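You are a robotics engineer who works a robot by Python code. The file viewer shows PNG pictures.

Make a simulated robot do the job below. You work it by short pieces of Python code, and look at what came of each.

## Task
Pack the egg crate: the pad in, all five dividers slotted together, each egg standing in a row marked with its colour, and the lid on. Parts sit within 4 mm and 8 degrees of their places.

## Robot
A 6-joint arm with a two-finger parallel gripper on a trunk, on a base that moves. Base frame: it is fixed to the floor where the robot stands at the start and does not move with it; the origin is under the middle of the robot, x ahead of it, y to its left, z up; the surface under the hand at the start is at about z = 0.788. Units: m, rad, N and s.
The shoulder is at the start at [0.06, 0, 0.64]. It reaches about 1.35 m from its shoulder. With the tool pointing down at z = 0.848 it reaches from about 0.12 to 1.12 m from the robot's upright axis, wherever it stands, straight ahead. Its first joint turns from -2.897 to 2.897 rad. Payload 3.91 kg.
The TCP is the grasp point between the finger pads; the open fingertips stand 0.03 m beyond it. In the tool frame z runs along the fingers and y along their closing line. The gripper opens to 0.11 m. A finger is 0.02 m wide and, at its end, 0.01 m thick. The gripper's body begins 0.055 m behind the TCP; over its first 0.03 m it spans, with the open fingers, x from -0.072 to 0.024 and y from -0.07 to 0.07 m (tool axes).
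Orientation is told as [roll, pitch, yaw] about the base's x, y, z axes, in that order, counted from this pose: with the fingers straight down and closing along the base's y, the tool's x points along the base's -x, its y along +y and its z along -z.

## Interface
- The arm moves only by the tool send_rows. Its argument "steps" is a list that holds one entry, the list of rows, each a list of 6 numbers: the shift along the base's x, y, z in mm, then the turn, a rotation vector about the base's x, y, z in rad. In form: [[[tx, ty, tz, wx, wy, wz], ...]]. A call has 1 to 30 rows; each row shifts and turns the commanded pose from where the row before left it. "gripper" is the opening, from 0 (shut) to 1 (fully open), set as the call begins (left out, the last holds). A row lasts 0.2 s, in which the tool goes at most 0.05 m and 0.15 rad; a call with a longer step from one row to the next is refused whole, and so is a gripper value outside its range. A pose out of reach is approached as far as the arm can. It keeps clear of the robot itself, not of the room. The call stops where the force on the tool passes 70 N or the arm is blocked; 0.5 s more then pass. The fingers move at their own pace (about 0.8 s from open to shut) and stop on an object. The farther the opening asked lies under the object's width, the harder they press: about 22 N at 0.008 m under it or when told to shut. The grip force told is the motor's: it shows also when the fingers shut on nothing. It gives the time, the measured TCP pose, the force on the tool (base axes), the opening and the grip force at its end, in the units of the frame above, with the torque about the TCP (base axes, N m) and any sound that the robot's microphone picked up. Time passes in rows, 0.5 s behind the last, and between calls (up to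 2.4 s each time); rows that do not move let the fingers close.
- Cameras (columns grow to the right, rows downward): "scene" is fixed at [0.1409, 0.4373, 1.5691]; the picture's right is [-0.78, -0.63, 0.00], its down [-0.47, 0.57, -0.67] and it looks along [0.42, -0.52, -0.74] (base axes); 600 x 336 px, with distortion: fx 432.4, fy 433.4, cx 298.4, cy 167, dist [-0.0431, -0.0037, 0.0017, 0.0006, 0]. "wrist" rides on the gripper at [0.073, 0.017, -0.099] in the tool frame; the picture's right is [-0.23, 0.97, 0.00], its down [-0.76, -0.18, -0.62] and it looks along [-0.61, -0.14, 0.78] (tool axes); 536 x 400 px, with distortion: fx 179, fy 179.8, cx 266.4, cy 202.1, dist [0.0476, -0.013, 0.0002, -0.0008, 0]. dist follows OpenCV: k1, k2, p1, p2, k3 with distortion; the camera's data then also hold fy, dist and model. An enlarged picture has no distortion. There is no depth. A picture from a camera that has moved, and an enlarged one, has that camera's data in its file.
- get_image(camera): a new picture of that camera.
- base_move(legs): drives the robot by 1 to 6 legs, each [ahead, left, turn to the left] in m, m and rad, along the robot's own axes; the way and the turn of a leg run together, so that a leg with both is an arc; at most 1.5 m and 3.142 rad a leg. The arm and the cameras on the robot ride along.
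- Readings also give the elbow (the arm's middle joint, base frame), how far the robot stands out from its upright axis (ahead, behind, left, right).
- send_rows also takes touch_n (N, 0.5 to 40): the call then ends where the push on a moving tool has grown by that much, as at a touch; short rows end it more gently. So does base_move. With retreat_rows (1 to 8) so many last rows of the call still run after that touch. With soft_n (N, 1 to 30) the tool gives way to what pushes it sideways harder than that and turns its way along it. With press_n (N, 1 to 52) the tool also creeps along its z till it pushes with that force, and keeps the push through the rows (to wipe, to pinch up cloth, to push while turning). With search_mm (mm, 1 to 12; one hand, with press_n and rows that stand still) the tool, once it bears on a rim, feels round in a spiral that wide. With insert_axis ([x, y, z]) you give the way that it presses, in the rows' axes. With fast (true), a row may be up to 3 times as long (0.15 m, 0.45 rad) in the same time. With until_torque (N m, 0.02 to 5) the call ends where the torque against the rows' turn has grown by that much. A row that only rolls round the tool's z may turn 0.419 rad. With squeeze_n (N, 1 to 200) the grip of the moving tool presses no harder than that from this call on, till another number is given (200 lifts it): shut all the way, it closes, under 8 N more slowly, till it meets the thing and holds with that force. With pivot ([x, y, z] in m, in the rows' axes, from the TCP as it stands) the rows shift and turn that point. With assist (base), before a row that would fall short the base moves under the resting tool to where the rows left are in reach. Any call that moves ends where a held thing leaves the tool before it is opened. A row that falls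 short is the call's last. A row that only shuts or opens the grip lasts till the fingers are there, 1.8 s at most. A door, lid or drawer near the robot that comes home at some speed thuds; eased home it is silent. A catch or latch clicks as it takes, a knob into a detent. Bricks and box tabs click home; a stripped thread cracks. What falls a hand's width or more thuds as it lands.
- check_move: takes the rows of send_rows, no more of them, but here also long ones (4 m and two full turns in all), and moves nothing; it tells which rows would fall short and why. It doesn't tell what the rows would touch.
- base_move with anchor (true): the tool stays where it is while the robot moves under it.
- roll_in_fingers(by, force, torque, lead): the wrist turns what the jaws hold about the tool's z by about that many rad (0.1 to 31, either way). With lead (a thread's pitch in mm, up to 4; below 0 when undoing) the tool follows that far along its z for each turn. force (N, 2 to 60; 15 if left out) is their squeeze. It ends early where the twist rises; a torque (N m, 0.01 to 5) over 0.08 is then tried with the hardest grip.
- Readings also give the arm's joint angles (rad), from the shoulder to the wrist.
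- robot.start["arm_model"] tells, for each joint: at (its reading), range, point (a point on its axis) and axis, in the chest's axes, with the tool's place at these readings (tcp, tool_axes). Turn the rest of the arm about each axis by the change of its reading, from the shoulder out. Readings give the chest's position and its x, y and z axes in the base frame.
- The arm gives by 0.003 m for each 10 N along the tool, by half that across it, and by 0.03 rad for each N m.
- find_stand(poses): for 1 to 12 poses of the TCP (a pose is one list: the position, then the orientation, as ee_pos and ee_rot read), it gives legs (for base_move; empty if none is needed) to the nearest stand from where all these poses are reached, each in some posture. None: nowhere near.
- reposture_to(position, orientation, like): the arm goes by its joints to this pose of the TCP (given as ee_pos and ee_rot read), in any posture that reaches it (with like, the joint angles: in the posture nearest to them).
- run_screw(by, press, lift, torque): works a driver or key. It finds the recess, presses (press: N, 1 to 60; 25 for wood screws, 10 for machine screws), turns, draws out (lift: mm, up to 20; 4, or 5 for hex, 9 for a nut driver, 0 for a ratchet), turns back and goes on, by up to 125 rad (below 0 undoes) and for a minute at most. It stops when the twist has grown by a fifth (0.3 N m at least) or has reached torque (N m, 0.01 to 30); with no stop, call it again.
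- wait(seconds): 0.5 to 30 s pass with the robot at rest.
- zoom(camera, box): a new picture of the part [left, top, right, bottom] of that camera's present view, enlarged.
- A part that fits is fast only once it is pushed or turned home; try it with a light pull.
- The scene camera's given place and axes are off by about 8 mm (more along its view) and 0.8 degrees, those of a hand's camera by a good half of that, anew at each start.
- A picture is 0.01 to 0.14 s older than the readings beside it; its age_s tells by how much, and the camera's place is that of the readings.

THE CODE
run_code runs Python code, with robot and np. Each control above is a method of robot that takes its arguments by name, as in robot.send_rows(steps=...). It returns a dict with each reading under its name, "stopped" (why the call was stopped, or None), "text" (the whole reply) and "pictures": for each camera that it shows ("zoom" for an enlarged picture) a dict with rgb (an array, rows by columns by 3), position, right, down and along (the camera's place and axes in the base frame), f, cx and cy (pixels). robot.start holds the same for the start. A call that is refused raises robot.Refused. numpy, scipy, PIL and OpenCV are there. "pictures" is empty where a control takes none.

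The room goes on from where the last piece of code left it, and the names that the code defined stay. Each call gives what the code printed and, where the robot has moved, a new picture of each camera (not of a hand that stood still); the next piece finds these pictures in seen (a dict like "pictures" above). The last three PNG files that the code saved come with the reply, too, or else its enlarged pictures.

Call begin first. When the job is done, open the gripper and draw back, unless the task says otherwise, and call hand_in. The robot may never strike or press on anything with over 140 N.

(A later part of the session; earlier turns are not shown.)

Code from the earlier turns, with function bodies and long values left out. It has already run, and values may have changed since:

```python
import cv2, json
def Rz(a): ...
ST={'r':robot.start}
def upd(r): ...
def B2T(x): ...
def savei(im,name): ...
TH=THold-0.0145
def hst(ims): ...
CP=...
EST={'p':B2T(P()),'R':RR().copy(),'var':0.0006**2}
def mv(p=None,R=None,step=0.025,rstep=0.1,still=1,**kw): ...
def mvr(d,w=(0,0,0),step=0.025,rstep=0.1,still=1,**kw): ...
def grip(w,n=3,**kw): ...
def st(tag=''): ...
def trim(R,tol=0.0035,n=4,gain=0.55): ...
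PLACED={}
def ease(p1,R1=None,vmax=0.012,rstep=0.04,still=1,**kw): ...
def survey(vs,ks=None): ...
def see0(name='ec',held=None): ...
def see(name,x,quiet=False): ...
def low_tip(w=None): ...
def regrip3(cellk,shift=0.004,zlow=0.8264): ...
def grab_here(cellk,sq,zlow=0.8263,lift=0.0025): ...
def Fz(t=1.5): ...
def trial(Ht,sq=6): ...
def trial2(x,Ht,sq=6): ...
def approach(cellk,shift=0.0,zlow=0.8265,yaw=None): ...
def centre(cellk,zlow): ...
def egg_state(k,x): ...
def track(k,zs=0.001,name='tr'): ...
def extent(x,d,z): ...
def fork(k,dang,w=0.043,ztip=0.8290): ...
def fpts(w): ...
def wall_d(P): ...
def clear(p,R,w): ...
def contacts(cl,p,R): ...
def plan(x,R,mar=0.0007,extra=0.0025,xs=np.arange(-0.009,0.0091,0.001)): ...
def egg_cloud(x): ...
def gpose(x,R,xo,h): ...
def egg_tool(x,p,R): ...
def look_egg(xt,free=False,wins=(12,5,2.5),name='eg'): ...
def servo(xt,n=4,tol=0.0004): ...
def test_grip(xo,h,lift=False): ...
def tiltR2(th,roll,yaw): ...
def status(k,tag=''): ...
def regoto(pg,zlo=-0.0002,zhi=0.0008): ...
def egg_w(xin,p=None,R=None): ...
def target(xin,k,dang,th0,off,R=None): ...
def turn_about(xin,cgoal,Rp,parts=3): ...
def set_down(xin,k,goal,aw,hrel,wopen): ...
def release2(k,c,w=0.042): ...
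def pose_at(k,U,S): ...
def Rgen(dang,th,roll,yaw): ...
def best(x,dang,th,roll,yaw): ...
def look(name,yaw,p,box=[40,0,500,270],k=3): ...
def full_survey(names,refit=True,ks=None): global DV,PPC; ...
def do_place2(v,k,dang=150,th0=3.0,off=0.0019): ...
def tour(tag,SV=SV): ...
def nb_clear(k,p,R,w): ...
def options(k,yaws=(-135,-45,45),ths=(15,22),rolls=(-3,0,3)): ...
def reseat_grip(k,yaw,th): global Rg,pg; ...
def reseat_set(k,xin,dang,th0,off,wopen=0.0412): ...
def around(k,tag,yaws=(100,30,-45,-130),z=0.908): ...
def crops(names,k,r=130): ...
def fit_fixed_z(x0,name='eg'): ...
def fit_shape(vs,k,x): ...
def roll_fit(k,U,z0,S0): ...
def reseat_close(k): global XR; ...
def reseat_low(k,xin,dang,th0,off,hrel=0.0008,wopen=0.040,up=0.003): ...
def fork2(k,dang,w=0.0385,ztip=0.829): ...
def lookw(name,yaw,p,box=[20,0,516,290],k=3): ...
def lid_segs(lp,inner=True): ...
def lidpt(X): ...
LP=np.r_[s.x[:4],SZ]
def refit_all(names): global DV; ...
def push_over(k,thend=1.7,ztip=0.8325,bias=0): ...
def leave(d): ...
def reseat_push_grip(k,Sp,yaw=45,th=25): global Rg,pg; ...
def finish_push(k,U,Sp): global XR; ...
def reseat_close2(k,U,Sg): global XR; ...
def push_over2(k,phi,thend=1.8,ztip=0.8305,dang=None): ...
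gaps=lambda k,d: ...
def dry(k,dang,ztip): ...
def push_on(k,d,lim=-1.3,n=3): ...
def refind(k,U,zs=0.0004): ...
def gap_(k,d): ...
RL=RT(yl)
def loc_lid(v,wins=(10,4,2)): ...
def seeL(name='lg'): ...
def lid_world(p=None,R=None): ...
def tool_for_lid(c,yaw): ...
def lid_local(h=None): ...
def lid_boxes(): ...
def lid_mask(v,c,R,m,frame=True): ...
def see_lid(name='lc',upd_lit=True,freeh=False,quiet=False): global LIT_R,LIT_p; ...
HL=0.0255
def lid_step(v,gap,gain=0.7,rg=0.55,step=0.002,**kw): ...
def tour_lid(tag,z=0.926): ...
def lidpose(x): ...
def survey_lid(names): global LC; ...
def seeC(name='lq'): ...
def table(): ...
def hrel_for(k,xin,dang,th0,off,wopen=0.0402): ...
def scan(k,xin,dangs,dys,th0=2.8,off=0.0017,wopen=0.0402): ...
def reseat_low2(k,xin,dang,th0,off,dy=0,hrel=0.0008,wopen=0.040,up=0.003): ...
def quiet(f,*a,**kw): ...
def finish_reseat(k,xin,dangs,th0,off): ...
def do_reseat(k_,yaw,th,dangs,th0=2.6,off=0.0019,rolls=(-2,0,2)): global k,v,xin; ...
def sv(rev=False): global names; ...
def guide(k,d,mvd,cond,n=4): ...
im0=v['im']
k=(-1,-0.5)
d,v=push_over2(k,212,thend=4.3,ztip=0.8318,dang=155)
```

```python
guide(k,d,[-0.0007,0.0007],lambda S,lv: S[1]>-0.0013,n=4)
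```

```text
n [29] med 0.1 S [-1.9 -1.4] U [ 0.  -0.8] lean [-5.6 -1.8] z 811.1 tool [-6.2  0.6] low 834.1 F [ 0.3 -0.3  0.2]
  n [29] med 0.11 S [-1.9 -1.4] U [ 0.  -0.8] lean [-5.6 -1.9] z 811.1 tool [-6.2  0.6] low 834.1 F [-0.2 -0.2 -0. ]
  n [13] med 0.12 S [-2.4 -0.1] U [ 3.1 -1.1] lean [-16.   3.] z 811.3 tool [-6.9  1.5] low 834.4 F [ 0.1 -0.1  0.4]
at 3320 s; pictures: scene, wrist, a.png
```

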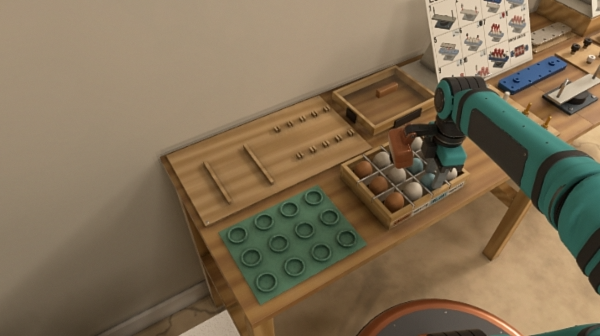

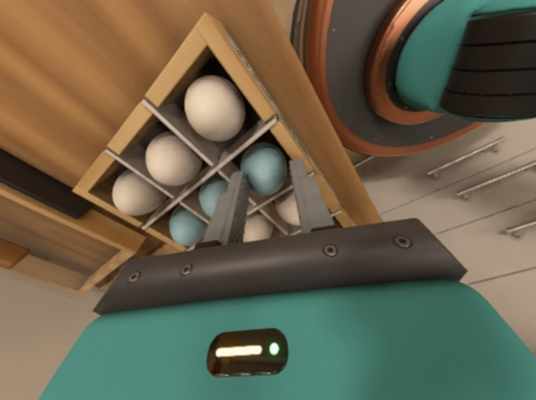

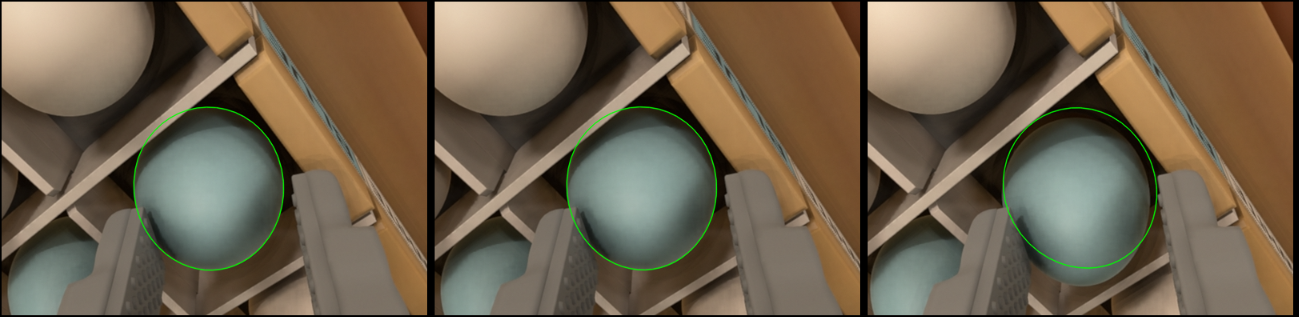

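```python
v=refind(k,np.array([-0.0003,-0.0005])); leave(d); upd(robot.wait(seconds=0.5)); v=refind(k,np.array([-0.0003,-0.0005]))
sv()
```

```text
n [43] med 0.18 S [-0.9  1.8] U [-0.2 -0.7] lean [-2.1  7.4] z 810.8
  n [57] med 0.21 S [-0.8  1.8] U [ 0.1 -0.8] lean [-2.5  7.7] z 810.6
  L 767 0.23 shift -0.02 in crate [-27.9   0.   -0.5] yaw 5.0
  L 708 0.24 shift -0.02 in crate [28.3  0.  -0.5] yaw 1.5
  S 482 0.25 shift -0.02 in crate [  0.  -55.6  -0.5] yaw 3.0
  S 574 0.31 shift 0.0 in crate [ 0.  -0.3 -0.5] yaw 3.3
  S 445 0.22 shift -0.01 in crate [ 0.  55.5 -0.5] yaw 3.1
crate moved [-0.1 -0.3  0. ] -0.2
['0.21', '0.21', '0.23', '0.22', '0.22', '0.2', '0.23', '0.18', '0.14', '0.25', '0.18', '0.23']
(-1, 1.5) lean 6.0 dir 230 S [-1.5 -2.1] 2.6 235 U [-0.2 -0.5] hole [ 0.8 -0.7] off 3.3 mid 3.8
(0, 1.5) lean 4.6 dir 218 S [-1.8 -1.7] 2.4 223 U [-0.5 -0.7] hole [ 0.8 -0.6] off 2.7 mid 3.1
(1, 1.5) lean 4.2 dir 225 S [-1.5 -1.8] 2.4 230 U [-0.5 -0.8] hole [ 0.8 -0.4] off 2.6 mid 3.0
(-1, 0.5) lean 5.7 dir 226 S [-1.9 -1.5] 2.4 217 U [-0.6 -0.1] hole [ 1.  -0.7] off 2.8 mid 3.3
(0, 0.5) lean 5.1 dir 218 S [-1.8 -1.5] 2.3 220 U [-0.4 -0.4] hole [ 1.  -0.6] off 2.5 mid 3.0
(1, 0.5) lean 6.2 dir 239 S [-1.1 -1.9] 2.2 240 U [-0.  -0.1] hole [ 1.  -0.4] off 2.7 mid 3.3
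(-1, -0.5) lean 6.7 dir 105 S [-1.   1.8] 2.1 120 U [-0.4 -0.4] hole [ 1.1 -0.7] off 1.5 mid 2.1
(0, -0.5) lean 4.4 dir 204 S [-2.4 -0.7] 2.5 195 U [-1.1 -0.1] hole [ 1.1 -0.6] off 2.1 mid 2.5
(1, -0.5) lean 5.7 dir 135 S [-1.3  3. ] 3.3 113 U [0.1 1.6] hole [ 1.1 -0.4] off 2.9 mid 3.3
(-1, -1.5) lean 6.7 dir 207 S [-2.7 -1.3] 3.0 206 U [-0.7 -0.3] hole [ 1.3 -0.7] off 2.9 mid 3.5
(0, -1.5) lean 4.0 dir 125 S [-1.2  1.9] 2.2 123 U [-0.4  0.8] hole [ 1.3 -0.6] off 1.5 mid 1.9
(1, -1.5) lean 4.0 dir 133 S [-1.9  1.6] 2.5 140 U [-1.   0.6] hole [ 1.3 -0.4] off 1.6 mid 1.9
at 3348 s; pictures: scene, wrist, sv.png
```

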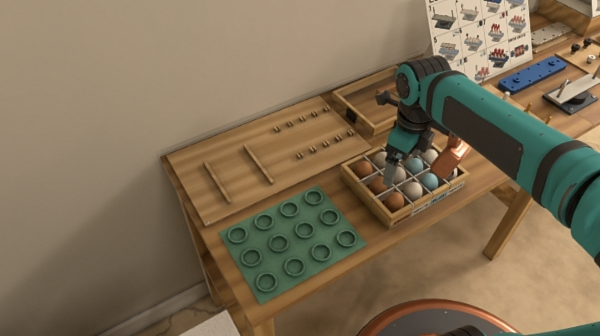

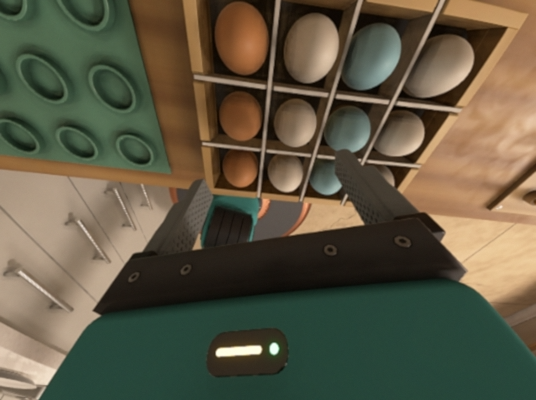

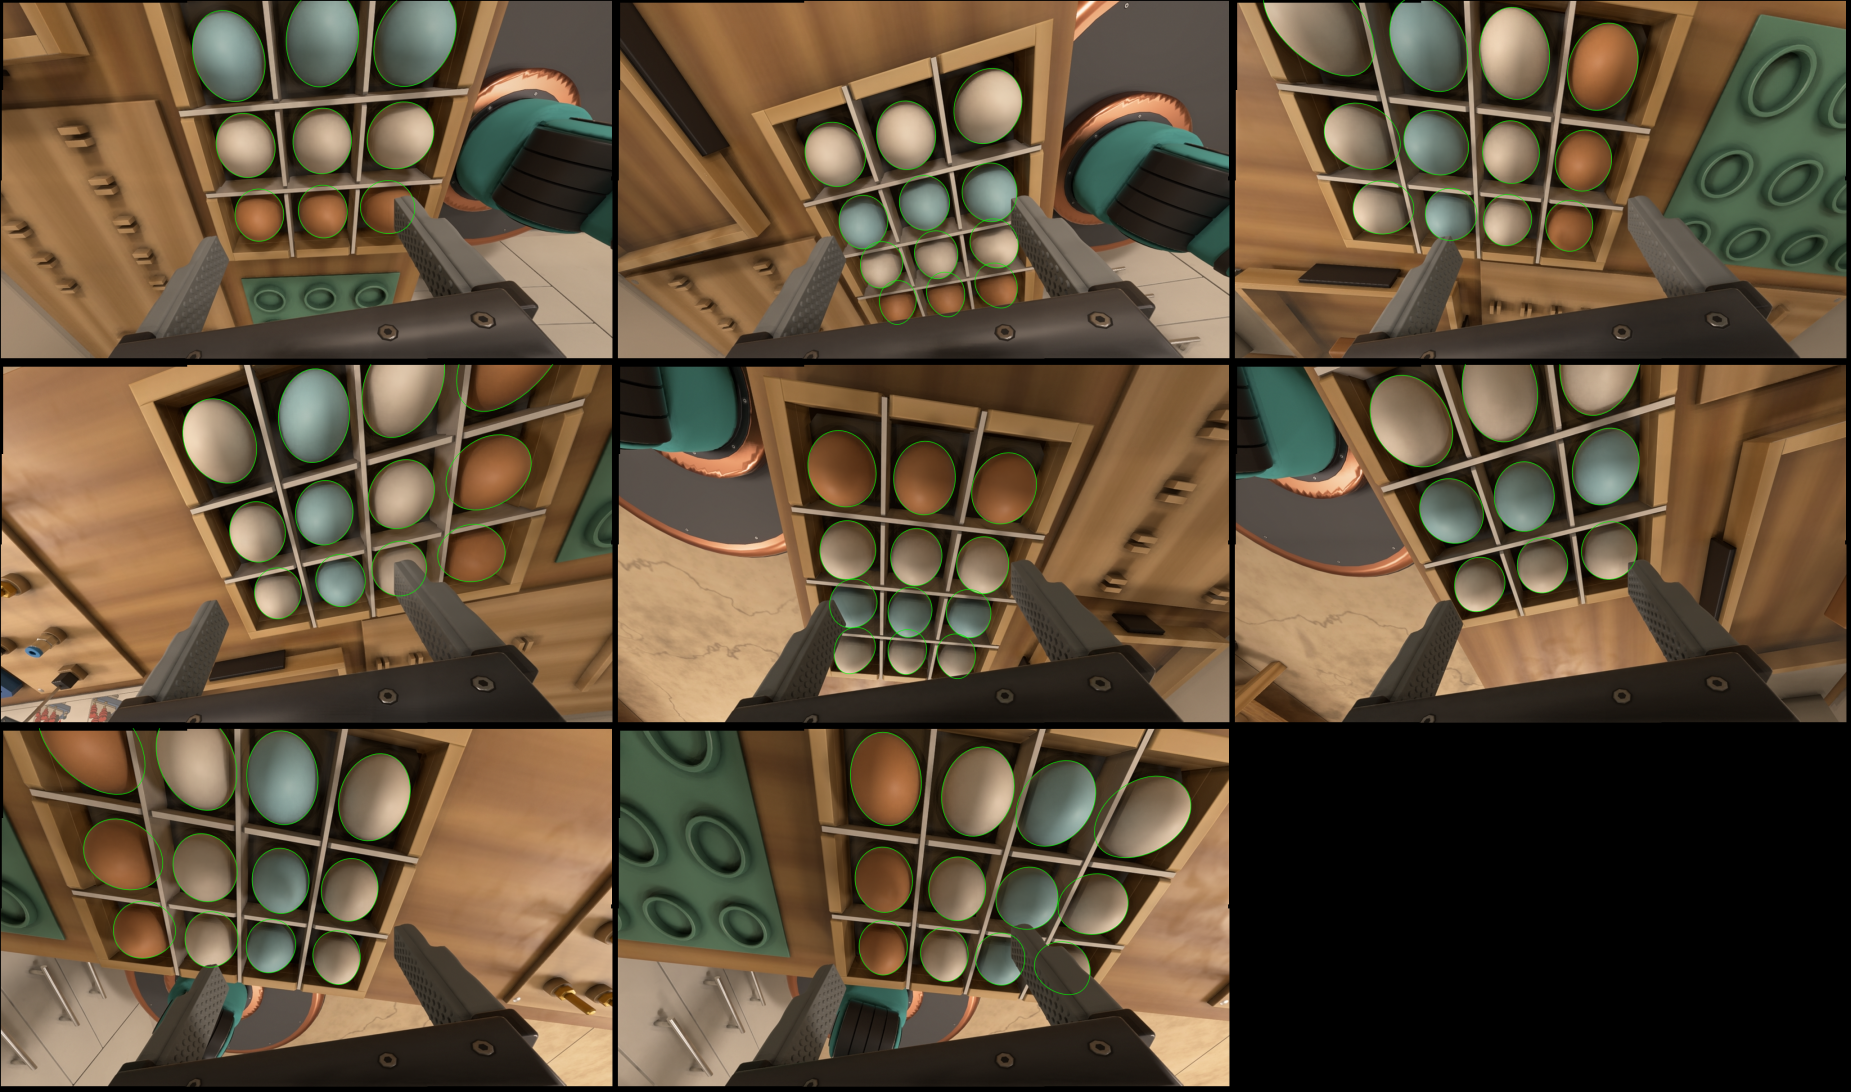

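```python
do_reseat((-1,-1.5),-135,22,[207,215],th0=2.3,off=0.0026)
```

```text
(-1, -1.5) yaw -135 th 22 roll 0 [16.5 14.1] xo 9 h 11.4 w 39.7 nb 10.1
trim [-3.9 -4.  -1.4]
 p-pg [-0.3  0.2 26.7] clear 22.4 pred [ 21.9   0.  -66.6] w 0.041 sc 248 rerr [-6. -4. -1.]
 p-pg [1.  0.4 7.3] clear 4.3 pred [ 15.7  -0.7 -48.1] w 0.041 sc 208 rerr [-7. -5. -1.]
 p-pg [-0.5  0.2  0.2] clear 0.7 pred [ 11.9   0.3 -42. ] w 0.041 sc 196 rerr [-7. -6. -1.]
free [ 0.19  0.09 -0.07]
  model [ 11.9   0.3 -42. ] [  1.5 -15.6]
 rollfit n 40 med 0.19 S [-2.7 -1.3] in tool [ 11.9   0.3 -42. ] [  1.4 -15.6]
closed 0.0363 [-0.06  0.02  0.13] 6.0
 rollfit n 33 med 0.32 S [-2.2 -1.3] in tool [ 11.9   0.2 -42. ] [  0.8 -16.9]
0.0363 [ 0.03  0.02 -0.24]
0.0363 [ 0.01 -0.06 -0.52]
egg [ 378.8 -195.9  813. ] [-5.2 -5. ]
choose 207 0 0.8 8.7
now [ 378.8 -196.   813.2] [-4.7 -3.7]
hrel 0.0007 nb 0.00862954692117821
  turn 1 [0.6 0.3 0.4] [-3.1 -2.5] 0.0363
  turn 2 [ 0.1  0.1 -0.3] [-2. -1.] 0.0363
egg n 34 med 0.06 c [ 11.9   0.1 -42.2] tilt [ -0.1 -15.3]
  err [-0.2  0.1  1.8] lean [-2. -1.] clear 1.5
  err [ 0.2 -0.8  0.8] lean [-2. -1.] clear 1.0
  err [-0.4  0.2  0.7] lean [-2.  -0.9] clear 0.5
  err [-0.4  0.2  0.6] lean [-2.  -0.9] clear 0.5
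  err [ 0.1 -0.6  1.3] lean [-2.1 -1. ] clear 1.4
  err [ 0.3 -0.   1.2] lean [-2.1 -1. ] clear 1.1
[-0.12  0.11 -0.46] 0.0363
grid n 229 med 0.19 dv [-0.3  0.1  0.5 -0.8 -0.4 -0.5]
(-1, -1.5) n [46] med 0.07 off [-3.1 -1.4] lean(u,v) [-4.5 -2.1] |lean| 5.0 z 811.2
S [-2.8 -1.2] U [-1.3 -0.5]
at 3383 s; pictures: scene, wrist, a.png, b.png
```

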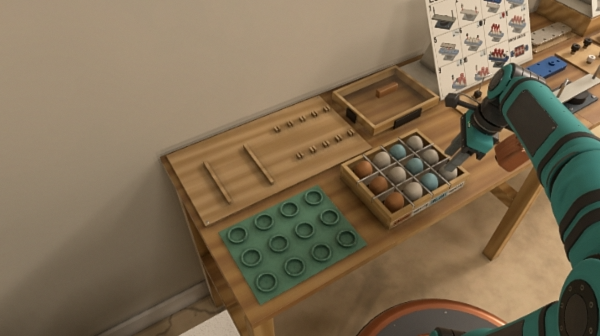

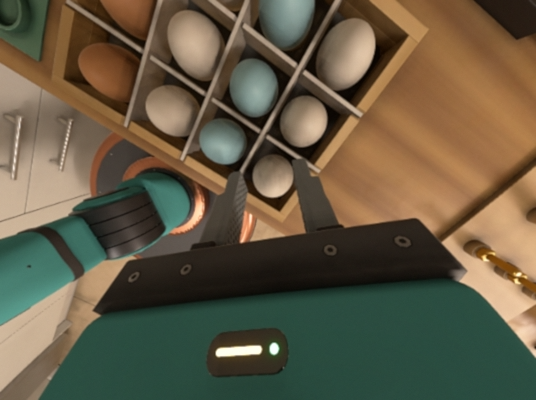

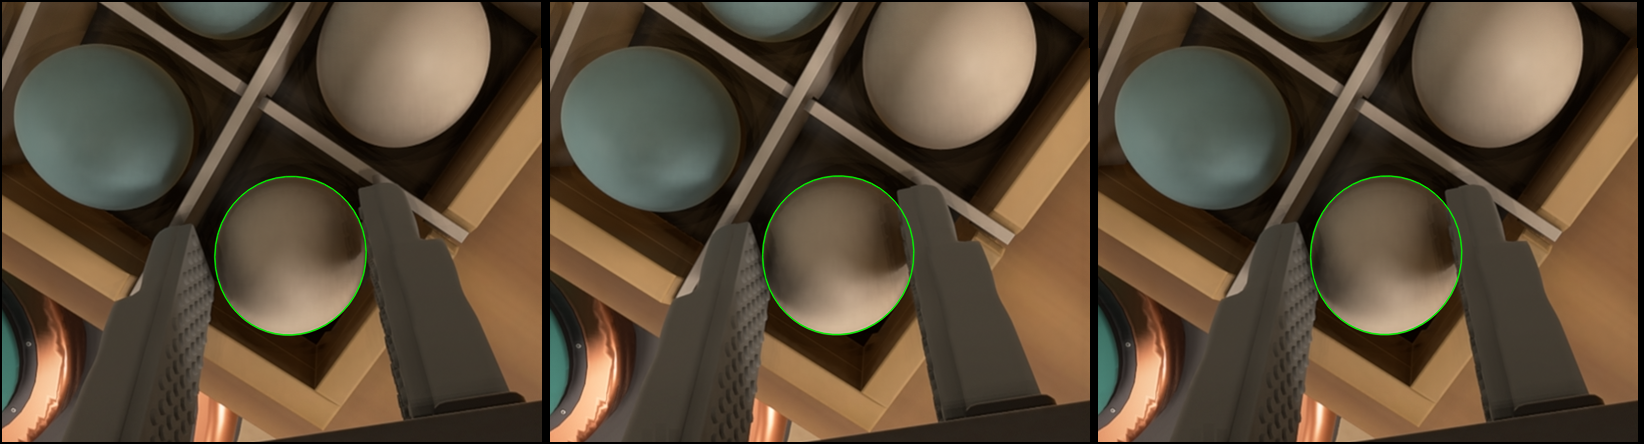

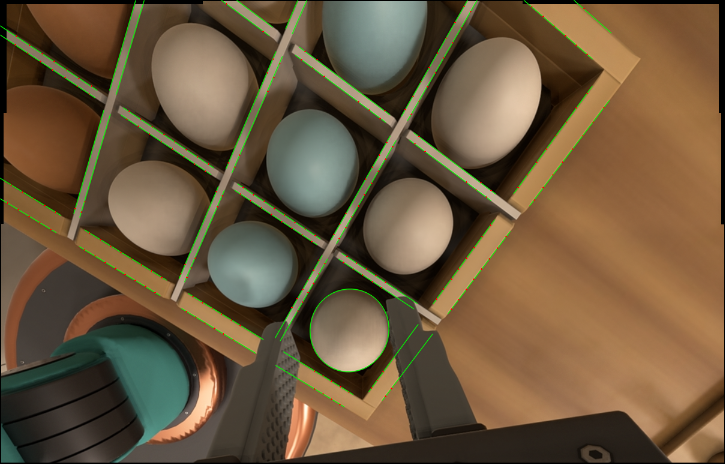

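```python
def finish_reseat(k,xin,dangs,th0,off):
    w=ST['r']['grip_width']; wopen=min(w+0.0042,0.0406); best=[]
    for da in dangs:
        for dy in (0,-5,5,-10,10):
            goal,Rp,tcp=target(xin,k,da,th0,off,R=Rz(np.radians(dy))@EST['R']); dzs=np.arange(0.0006,0.006,0.0002); cl=np.array([clear(tcp+[0,0,dz],Rp,wopen) for dz in dzs]); h=dzs[np.argmax(cl>0.0006)] if (cl>0.0006).any() else 0.009
            nb=nb_clear(k,tcp+[0,0,h],Rp,wopen); best.append((h+abs(dy)*0.00004+dangs.index(da)*0.0004+(0.01 if nb<0.001 else 0),da,dy,h,nb))
    _,da,dy,h,nb=min(best); print('choose',da,dy,round(h*1000,1),round(nb*1000,1)); assert nb>=0.001
    savei(cv2.resize(reseat_low2(k,xin,da,th0,off,dy=dy,hrel=0.0006,wopen=wopen,up=0.0025),None,fx=0.6,fy=0.6),'b.png')
do_reseat((-1,1.5),-135,20,[204,210],th0=2.4,off=0.0021,rolls=(-2,0))
```

```text
(-1, 1.5) yaw -135 th 20 roll 0 [17.5 18.1] xo 11 h 12.2 w 38.8 nb 5.3
trim [1.3 0.  4.2]
 p-pg [-0.4 -1.1 25.4] clear 23.4 pred [ 21.7  -0.5 -66.8] w 0.0401 sc 214 rerr [ 1. -0.  2.]
 p-pg [0.5 0.1 9.1] clear 7.2 pred [ 17.4  -0.3 -51. ] w 0.0401 sc 171 rerr [-0.  1.  1.]
 p-pg [-0.1 -0.2  0.1] clear 1.1 pred [ 13.8  -0.1 -42.8] w 0.0401 sc 159 rerr [-0.  1.  1.]
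free [ 0.37 -0.12  0.15]
  model [ 13.8  -0.1 -42.8] [ -0.5 -13.9]
 rollfit n 40 med 0.2 S [-1.5 -2.2] in tool [ 13.8  -0.  -42.8] [ -0.7 -13.9]
closed 0.0363 [-0.15  0.31 -0.07] 6.1
 rollfit n 33 med 0.22 S [-1.2 -2.5] in tool [ 14.    0.1 -42.7] [ -1.9 -13.7]
0.0363 [ 0.15 -0.03 -0.16]
0.0363 [ 0.22 -0.26 -0.62]
egg [377.4 -30.  812.6] [-4.9 -7.8]
choose 204 10 1.2 3.3
now [377.4 -30.2 813.2] [-3.7 -6.4]
hrel 0.0012000000000000001 nb 0.003294879836196882
  turn 1 [-0.   0.   0.4] [-3.1 -4. ] 0.0363
  turn 2 [0.7 0.6 0.3] [-2. -1.] 0.0363
egg n 35 med 0.04 c [ 14.2   0.  -43.6] tilt [ -2. -11.]
  err [-0.1  0.3  2.5] lean [-2.  -0.9] clear 1.4
  err [-0.1 -0.2  1.6] lean [-2. -1.] clear 1.1
[-0.04 -0.4  -0.56] 0.0363
grid n 200 med 0.23 dv [ 1.1 -0.5  0.7 -0.7  0.7 -1. ]
(-1, 1.5) n [47] med 0.08 off [-2.  -2.4] lean(u,v) [-2.5 -5.2] |lean| 5.7 z 810.2
S [-1.8 -2. ] U [-1.  -0.2]
at 3421 s; pictures: scene, wrist, a.png, b.png
```

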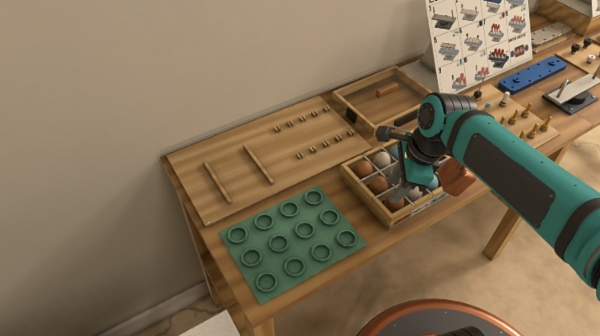

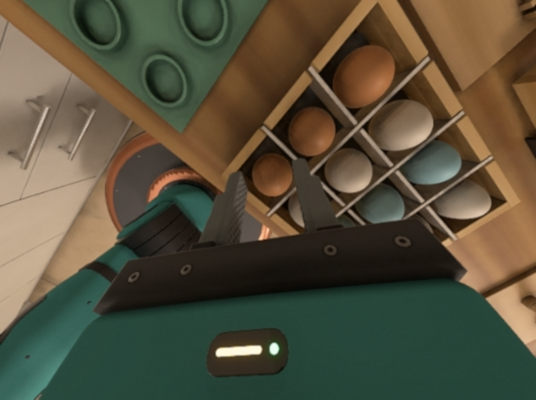

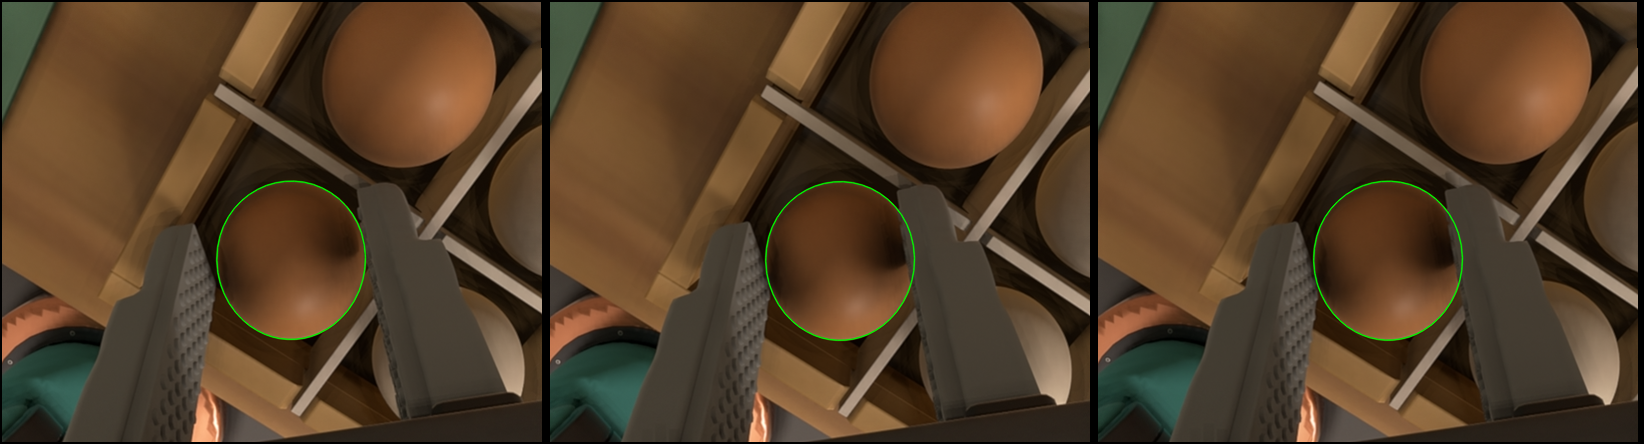

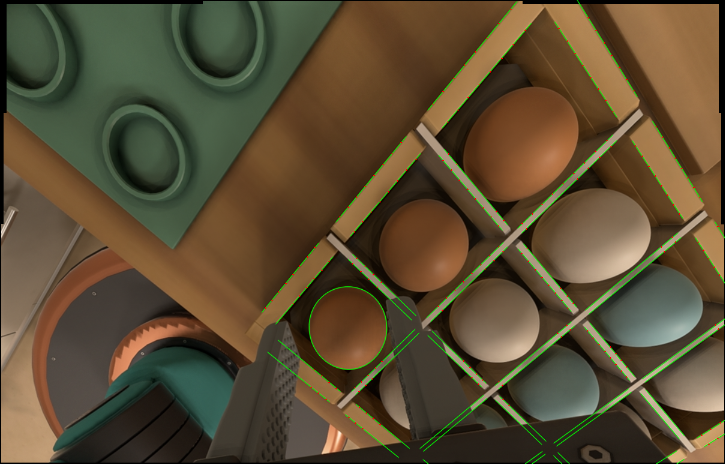

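```python
sv()
```

```text
(off by [-2.  -4.2  1.2] )
  L 771 0.24 shift -0.0 in crate [-27.9   0.   -0.5] yaw 5.0
  L 709 0.23 shift -0.01 in crate [28.3  0.  -0.5] yaw 1.5
  S 458 0.26 shift -0.0 in crate [  0.  -55.6  -0.5] yaw 3.1
  S 561 0.34 shift 0.01 in crate [ 0.  -0.2 -0.5] yaw 3.3
  S 435 0.21 shift -0.01 in crate [ 0.  55.5 -0.5] yaw 3.1
crate moved [0.1 0.4 0. ] 0.1
['0.2', '0.21', '0.22', '0.21', '0.21', '0.2', '0.22', '0.18', '0.17', '0.22', '0.14', '0.22']
(-1, 1.5) lean 4.2 dir 240 S [-1.7 -2. ] 2.7 230 U [-1.  -0.8] hole [ 0.8 -0.7] off 3.2 mid 3.6
(0, 1.5) lean 4.8 dir 221 S [-1.8 -1.7] 2.5 224 U [-0.5 -0.7] hole [ 0.8 -0.6] off 2.8 mid 3.2
(1, 1.5) lean 5.0 dir 237 S [-1.2 -2.1] 2.4 239 U [-0.3 -0.7] hole [ 0.8 -0.4] off 2.9 mid 3.3
(-1, 0.5) lean 5.9 dir 227 S [-1.9 -1.5] 2.4 218 U [-0.5 -0. ] hole [ 1.  -0.7] off 2.8 mid 3.3
(0, 0.5) lean 5.2 dir 219 S [-1.8 -1.5] 2.3 221 U [-0.4 -0.4] hole [ 1.  -0.6] off 2.6 mid 3.0
(1, 0.5) lean 6.5 dir 238 S [-1.2 -1.9] 2.2 238 U [ 0. -0.] hole [ 1.  -0.4] off 2.7 mid 3.3
(-1, -0.5) lean 6.9 dir 103 S [-1.   1.8] 2.1 119 U [-0.5 -0.5] hole [ 1.1 -0.7] off 1.5 mid 2.1
(0, -0.5) lean 4.5 dir 205 S [-2.4 -0.7] 2.5 195 U [-1. -0.] hole [ 1.1 -0.6] off 2.1 mid 2.5
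(1, -0.5) lean 5.8 dir 136 S [-1.3  3. ] 3.3 113 U [0.1 1.7] hole [ 1.1 -0.4] off 2.9 mid 3.3
(-1, -1.5) lean 5.7 dir 204 S [-2.8 -1.2] 3.0 204 U [-1.  -0.4] hole [ 1.3 -0.7] off 2.8 mid 3.3
(0, -1.5) lean 4.1 dir 124 S [-1.2  1.9] 2.2 122 U [-0.4  0.8] hole [ 1.3 -0.6] off 1.6 mid 1.9
(1, -1.5) lean 4.7 dir 112 S [-1.5  2. ] 2.5 126 U [-0.9  0.6] hole [ 1.3 -0.4] off 1.9 mid 2.4
at 3445 s; pictures: scene, wrist, sv.png
```

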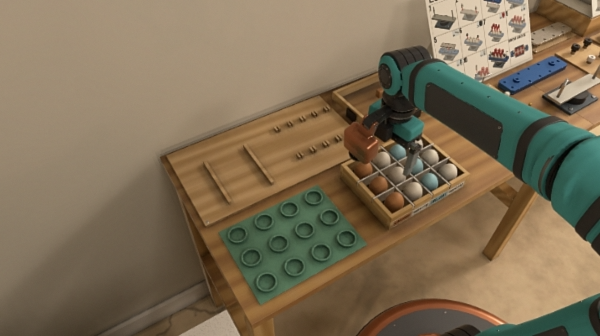

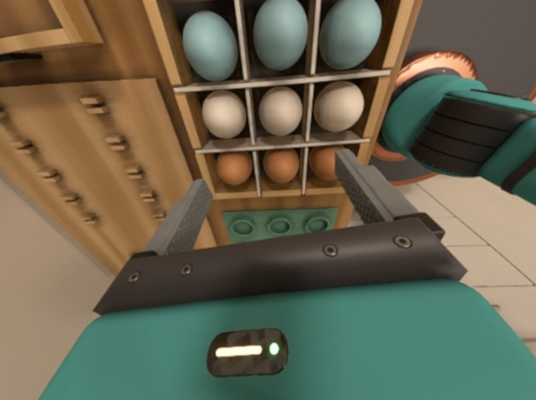

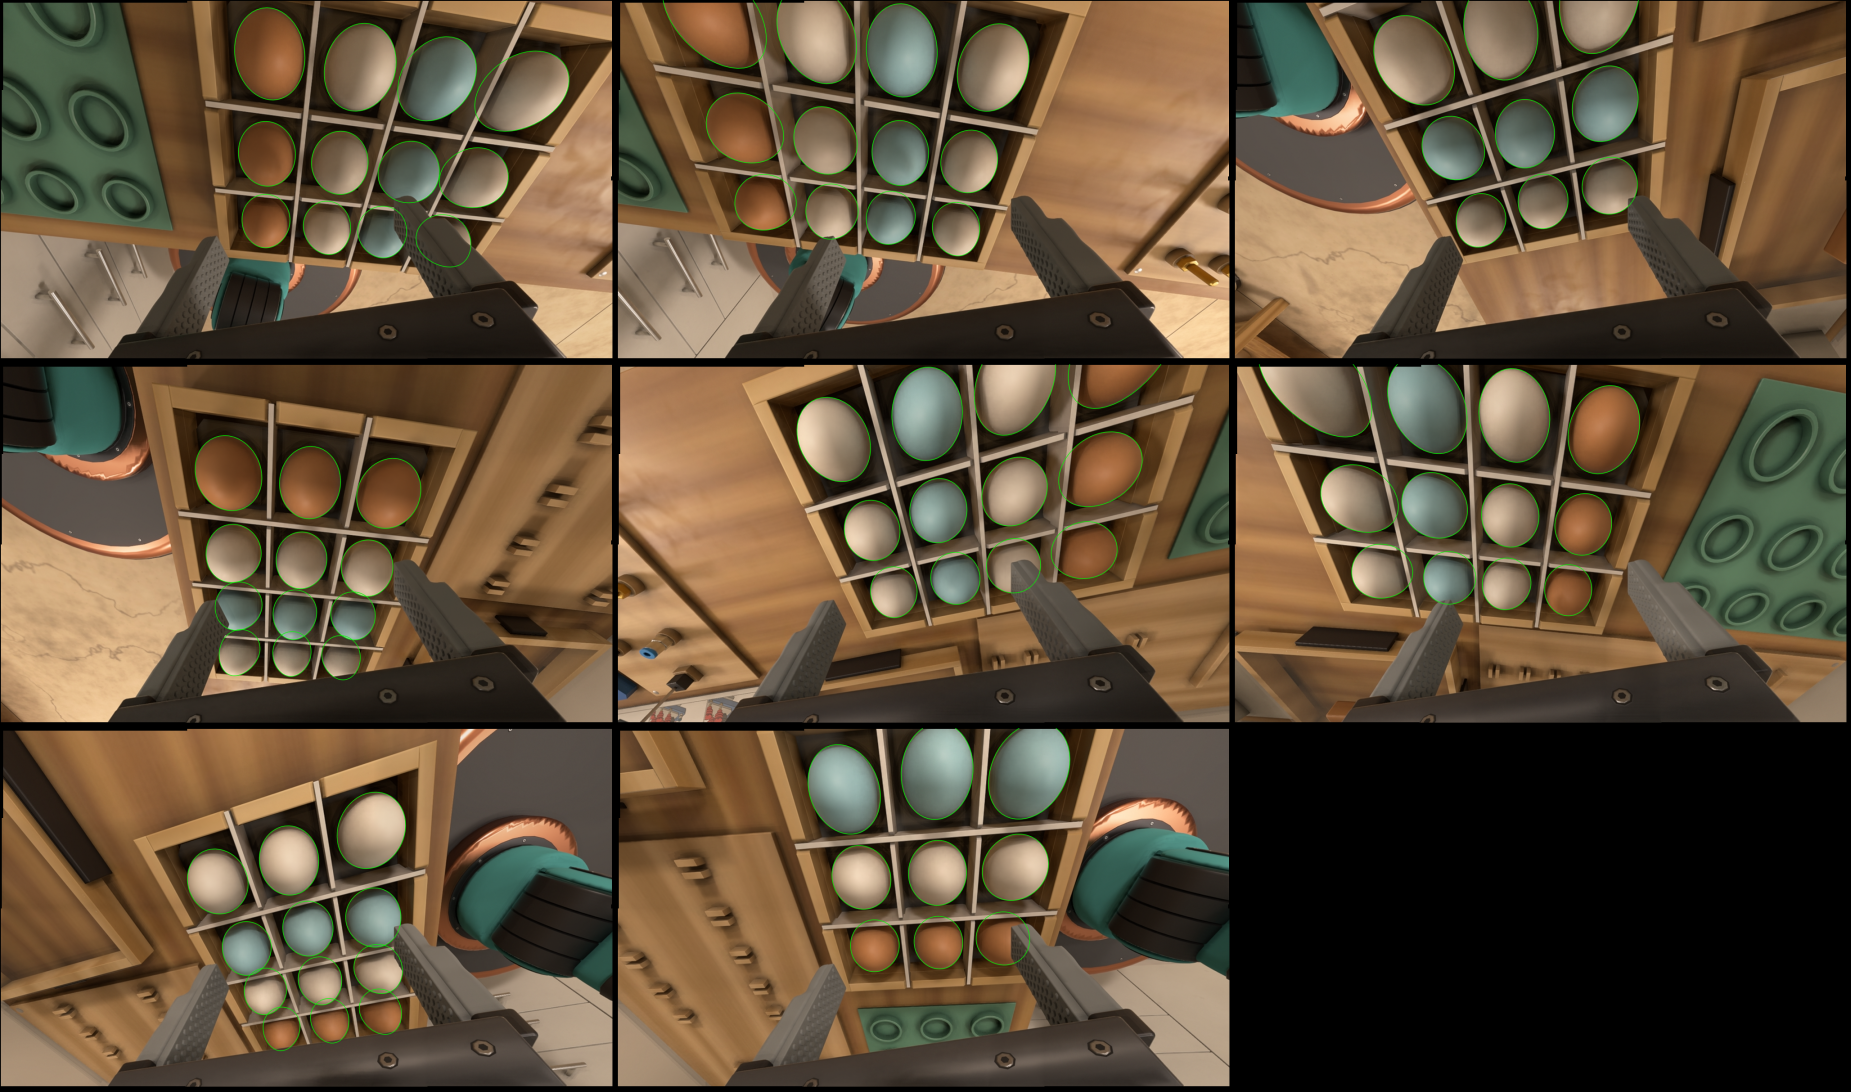

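```python
EGGS_BEFORE={k_:x.copy() for k_,x in PLACED.items()}
mvr([0,0,0.95-EST['p'][2]],step=0.015,still=0)
mv([LP[0],LP[1],0.95],RL,gripper=0.045/0.11,still=0); mv([LP[0],LP[1],0.905],RL,step=0.012,still=2); trim(RL,tol=0.005,n=2); v=seeL()
ease([LP[0],LP[1],0.880],vmax=0.008,still=2,gripper=0.036/0.11); v=seeL()
r_=ease([LP[0],LP[1],0.8545],vmax=0.004,still=2,touch_n=2.5); v=seeL(); st(); assert not r_['stopped'] and np.abs(EST['p'][:2]-LP[:2]).max()<0.002
grip(0.0,n=8,squeeze_n=30); st('closed')
v=seeL('lg_closed'); pC,RC=EST['p'].copy(),EST['R'].copy()
RT_C=Rz(-TH)@RC; LIT_p=RT_C.T@(LP[:3]-pC); LIT_R=RT_C.T@Rz(LP[3]); print('lid in tool',LIT_p*1000)
mvr([0,0,0.006],step=0.002,still=2); f=Fz(0.8); print(f); assert -3.8<f[2]<-2.3
pS,RS=tool_for_lid([CP[0],CP[1],CP[2]+0.0258],CP[3]); print('seat tcp',pS*1000)
ease([EST['p'][0],EST['p'][1],0.955],vmax=0.014,still=0)
ease([pS[0],pS[1],0.955],RS,vmax=0.02,still=3); st()
v=see_lid(); savei(cv2.resize(v['im'],None,fx=0.7,fy=0.7),'a.png')
```

```text
trim [ 1.9  2.1 -2.8]
loc_lid n 225 med px 0.18 dv [-1.5 -3.9 -0.5  1.2  0.2  1.7]
loc_lid n 159 med px 0.17 dv [-1.4 -1.8 -0.2  0.9  0.8  2.4]
loc_lid n 135 med px 0.08 dv [-0.2  0.1  1.7  2.   8.6  1.4]
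 est [ 688.3 -260.7  854.6] meas [ 687.7 -260.7  854.7] rpyT [   6.    2. 1607.] F [ 0.3  0.2 -0. ] Tq [-0.02  0.02 -0.01] w 0.0359 ff 0.0
closed est [ 688.3 -260.7  854.6] meas [ 687.9 -260.6  854.5] rpyT [   4.    2. 1607.] F [-0.4 -0.   1. ] Tq [-0.25 -0.04 -0.16] w 0.0159 ff 22.0
loc_lid n 144 med px 0.08 dv [ 0.  -0.   1.7  1.6  8.1 -0.2]
lid in tool [ 1.5391  0.8034 38.5554]
[ 0.03 -0.27 -3.17]
seat tcp [ 436.83   -107.7251  890.4397]
 est [ 437.2 -107.9  957.2] meas [ 437.2 -107.9  957.3] rpyT [  11.    0. 1585.] F [-0.4 -0.4 -3.3] Tq [-0.03 -0.02 -0.01] w 0.0159 ff 21.7
crate n 357 0.17 dv [-0.  -0.3  0.6  0.8 -0.2 -0.6] | lid n 243 0.15 dx [-0.1 -0.   0.1  0.3 -1.1  0.3 -0. ]
  tab-level offset [0.55 0.58] frame gap 65.7 rot mrad [2.8 0.1 3.7]
at 3468 s; pictures: scene, wrist, a.png
```

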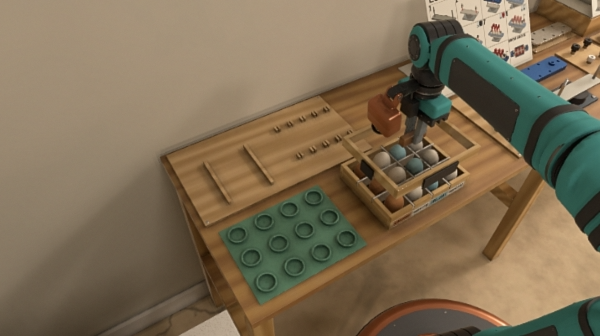

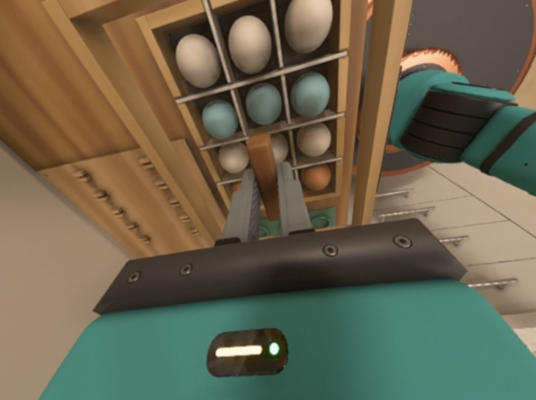

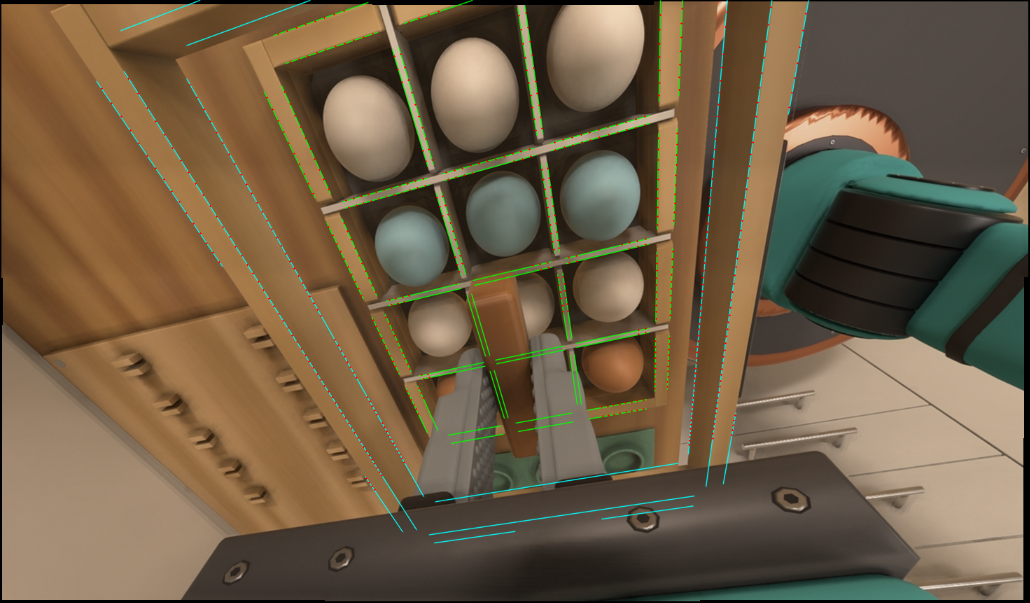

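```python
print('old',LIT_p*1000)
LIT_p=np.array([-0.0003,0.0008,0.0387])
v=see_lid()
RT_=Rz(-TH)@EST['R']; LIT_p=RT_.T@(v['c']-EST['p']); LIT_R=RT_.T@v['R']; print('lid in tool',LIT_p*1000)
v=see_lid(); savei(v['im'],'a.png')
```

```text
old [ 1.5391  0.8034 38.5554]
crate n 359 0.18 dv [-0.  -0.3  0.6  0.7 -0.2 -0.6] | lid n 260 0.18 dx [-0.1 -0.1  0.2  0.8 -1.7  0.3 -0. ]
  tab-level offset [0.53 2.36] frame gap 65.7 rot mrad [ 3.3 -0.6  3.7]
lid in tool [-0.223   0.9371 38.4784]
crate n 359 0.17 dv [-0.  -0.3  0.6  0.8 -0.2 -0.6] | lid n 261 0.17 dx [-0.   0.  -0.  -0.1  0.  -0.  -0. ]
  tab-level offset [0.53 2.37] frame gap 65.7 rot mrad [ 3.2 -0.5  3.7]
at 3468 s; pictures: a.png
```

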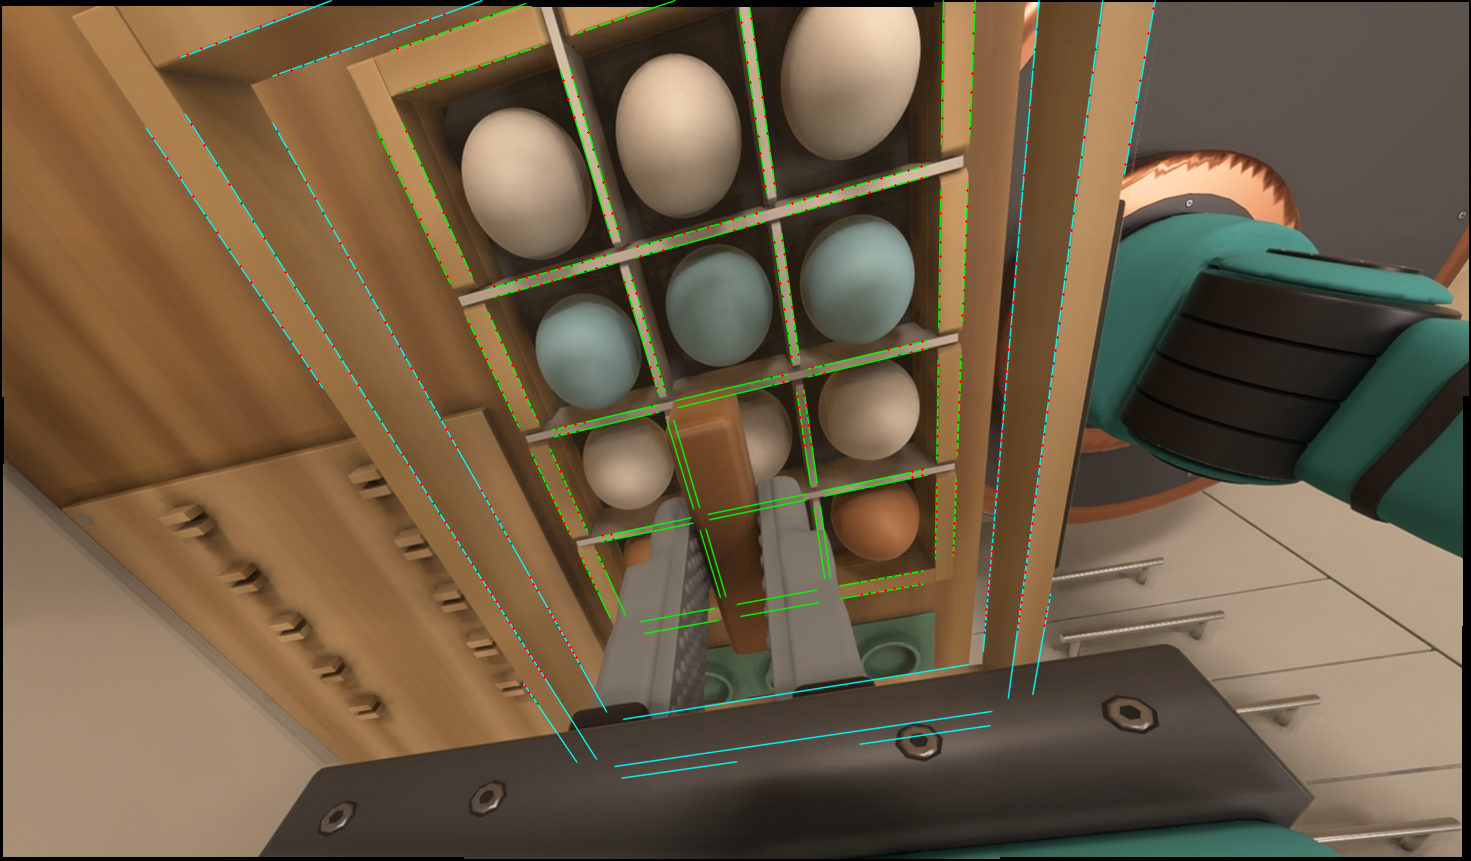

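```python
ET=np.array([-0.0002,-0.00025,0]); WT=np.array([0.002,-0.004,0])
def sl(quiet=True):
    v=see_lid(quiet=quiet); v['e']=v['e']-ET; v['wl']=v['wl']-WT; return v
v['e']=v['e']-ET; v['wl']=v['wl']-WT
lid_step(v,0.032,gain=0.85,rg=0.35,step=0.006); v=sl()
lid_step(v,0.016,rg=0.3,step=0.003,touch_n=2); v=sl()
for i in range(6):
    lid_step(v,0.0125 if i<1 else 0.0112,gain=0.55,rg=0.28,step=0.001,touch_n=2); v=sl()
    if i>=1 and np.abs(v['e'][:2]).max()<0.00035 and np.abs(v['wl'][:2]).max()<0.006 and abs(v['wl'][2])<0.0045: break
st(); savei(cv2.resize(v['im'],None,fx=0.7,fy=0.7),'a.png')
```

```text
tab-level offset [-1.35  0.17] frame gap 32.7 rot mrad [3.2 1.7 3.8]
  tab-level offset [ 0.3  -0.11] frame gap 15.4 rot mrad [4.2 3.1 3. ]
  tab-level offset [-0.03 -0.32] frame gap 12.6 rot mrad [-0.8 -6.9 -5.6]
  tab-level offset [0.03 0.18] frame gap 11.6 rot mrad [-1.4 -6.9 -5.8]
  tab-level offset [-0.49 -0.17] frame gap 11.6 rot mrad [-1.9 -5.6  3. ]
 est [ 436.1 -109.6  901.7] meas [ 434.8 -110.1  901.6] rpyT [   6.    5. 1585.] F [ 0.2  0.3 -3.2] Tq [0.03 0.   0.  ] w 0.0159 ff 22.3
at 3476 s; pictures: scene, wrist, a.png
```

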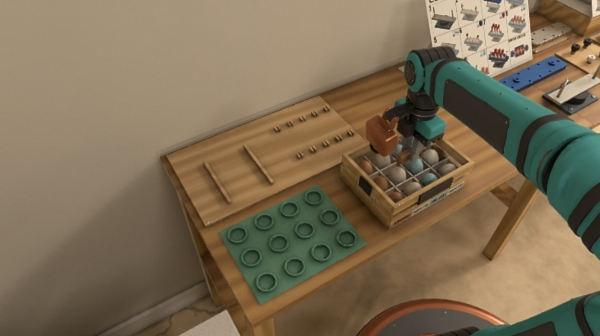

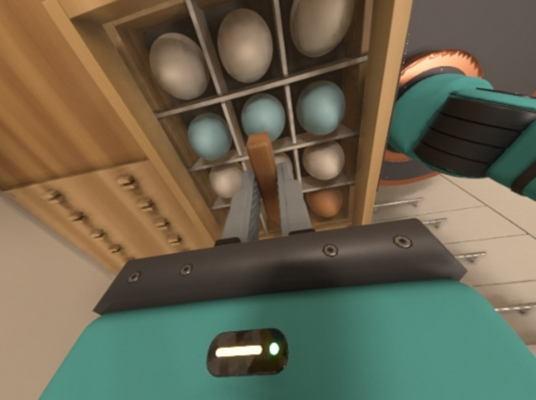

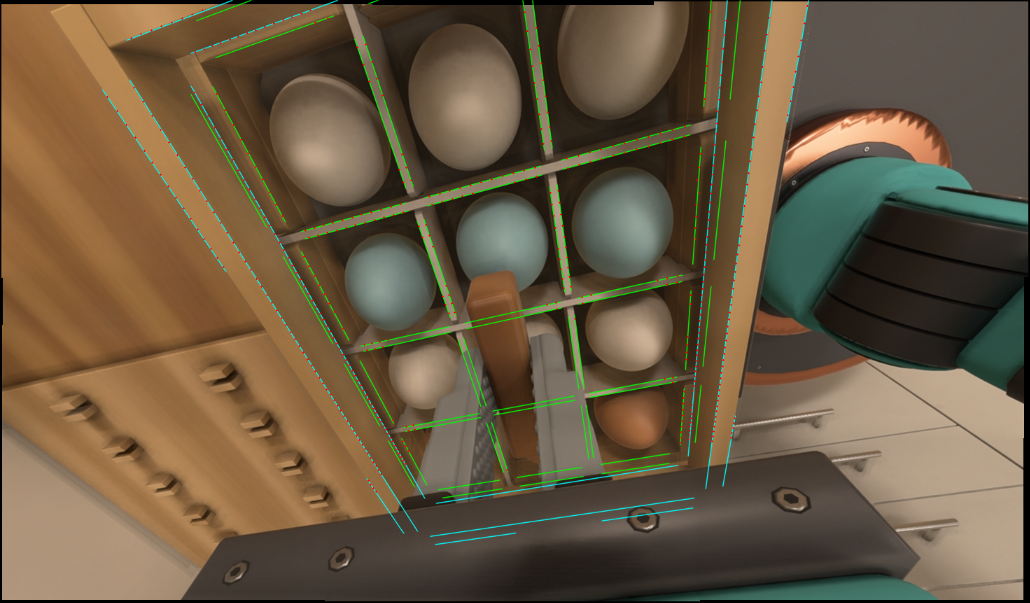

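```python
ok=True
for gap in (0.0085,0.006,0.004,0.002):
    dz=gap-(v['c'][2]-HL-CP[2]); dd=-0.35*(Rz(CP[3])@np.r_[v['e'][:2],0]); dd=np.where(np.abs(v['e'])>0.0004,dd,0); dd[2]=dz
    r_=mvr(dd,step=0.0007,still=3,touch_n=1.5); v=sl(); f=Fz(0.6); print('   F',f)
    if r_['stopped'] or f[2]>-2.2 or np.abs(f[:2]).max()>1.0: ok=False; break
if ok or v['c'][2]-HL-CP[2]<0.0025:
    for i in range(9):
        r_=mvr([0,0,-0.0005],step=0.00025,still=2); f=Fz(0.7); v=sl(); print('   F',f,'Tq',B2T(ST['r']['wrist_torque']).round(2))
        if r_['stopped'] or f[2]>-0.9 or np.abs(f[:2]).max()>1.8: break
z=robot.zoom(camera='scene',box=[330,120,490,240]); savei(z['pictures']['zoom']['rgb'],'b.png'); savei(cv2.resize(v['im'],None,fx=0.7,fy=0.7),'a.png')
```

```text
>> stopped in row 8 the force on the tool changed by as much as was asked; the commanded pose now lies on the row's line, as far along as the tool got
STOP stopped in row 8: the force on the tool changed by as much as was asked; the commanded pose now lies on the row's line, as far along as the tool got
  tab-level offset [-1.26 -0.88] frame gap 7.5 rot mrad [ 2.  -1.9  2.1]
   F [ 1.19  1.01 -4.27]
at 3478 s; pictures: scene, wrist, b.png, a.png
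```

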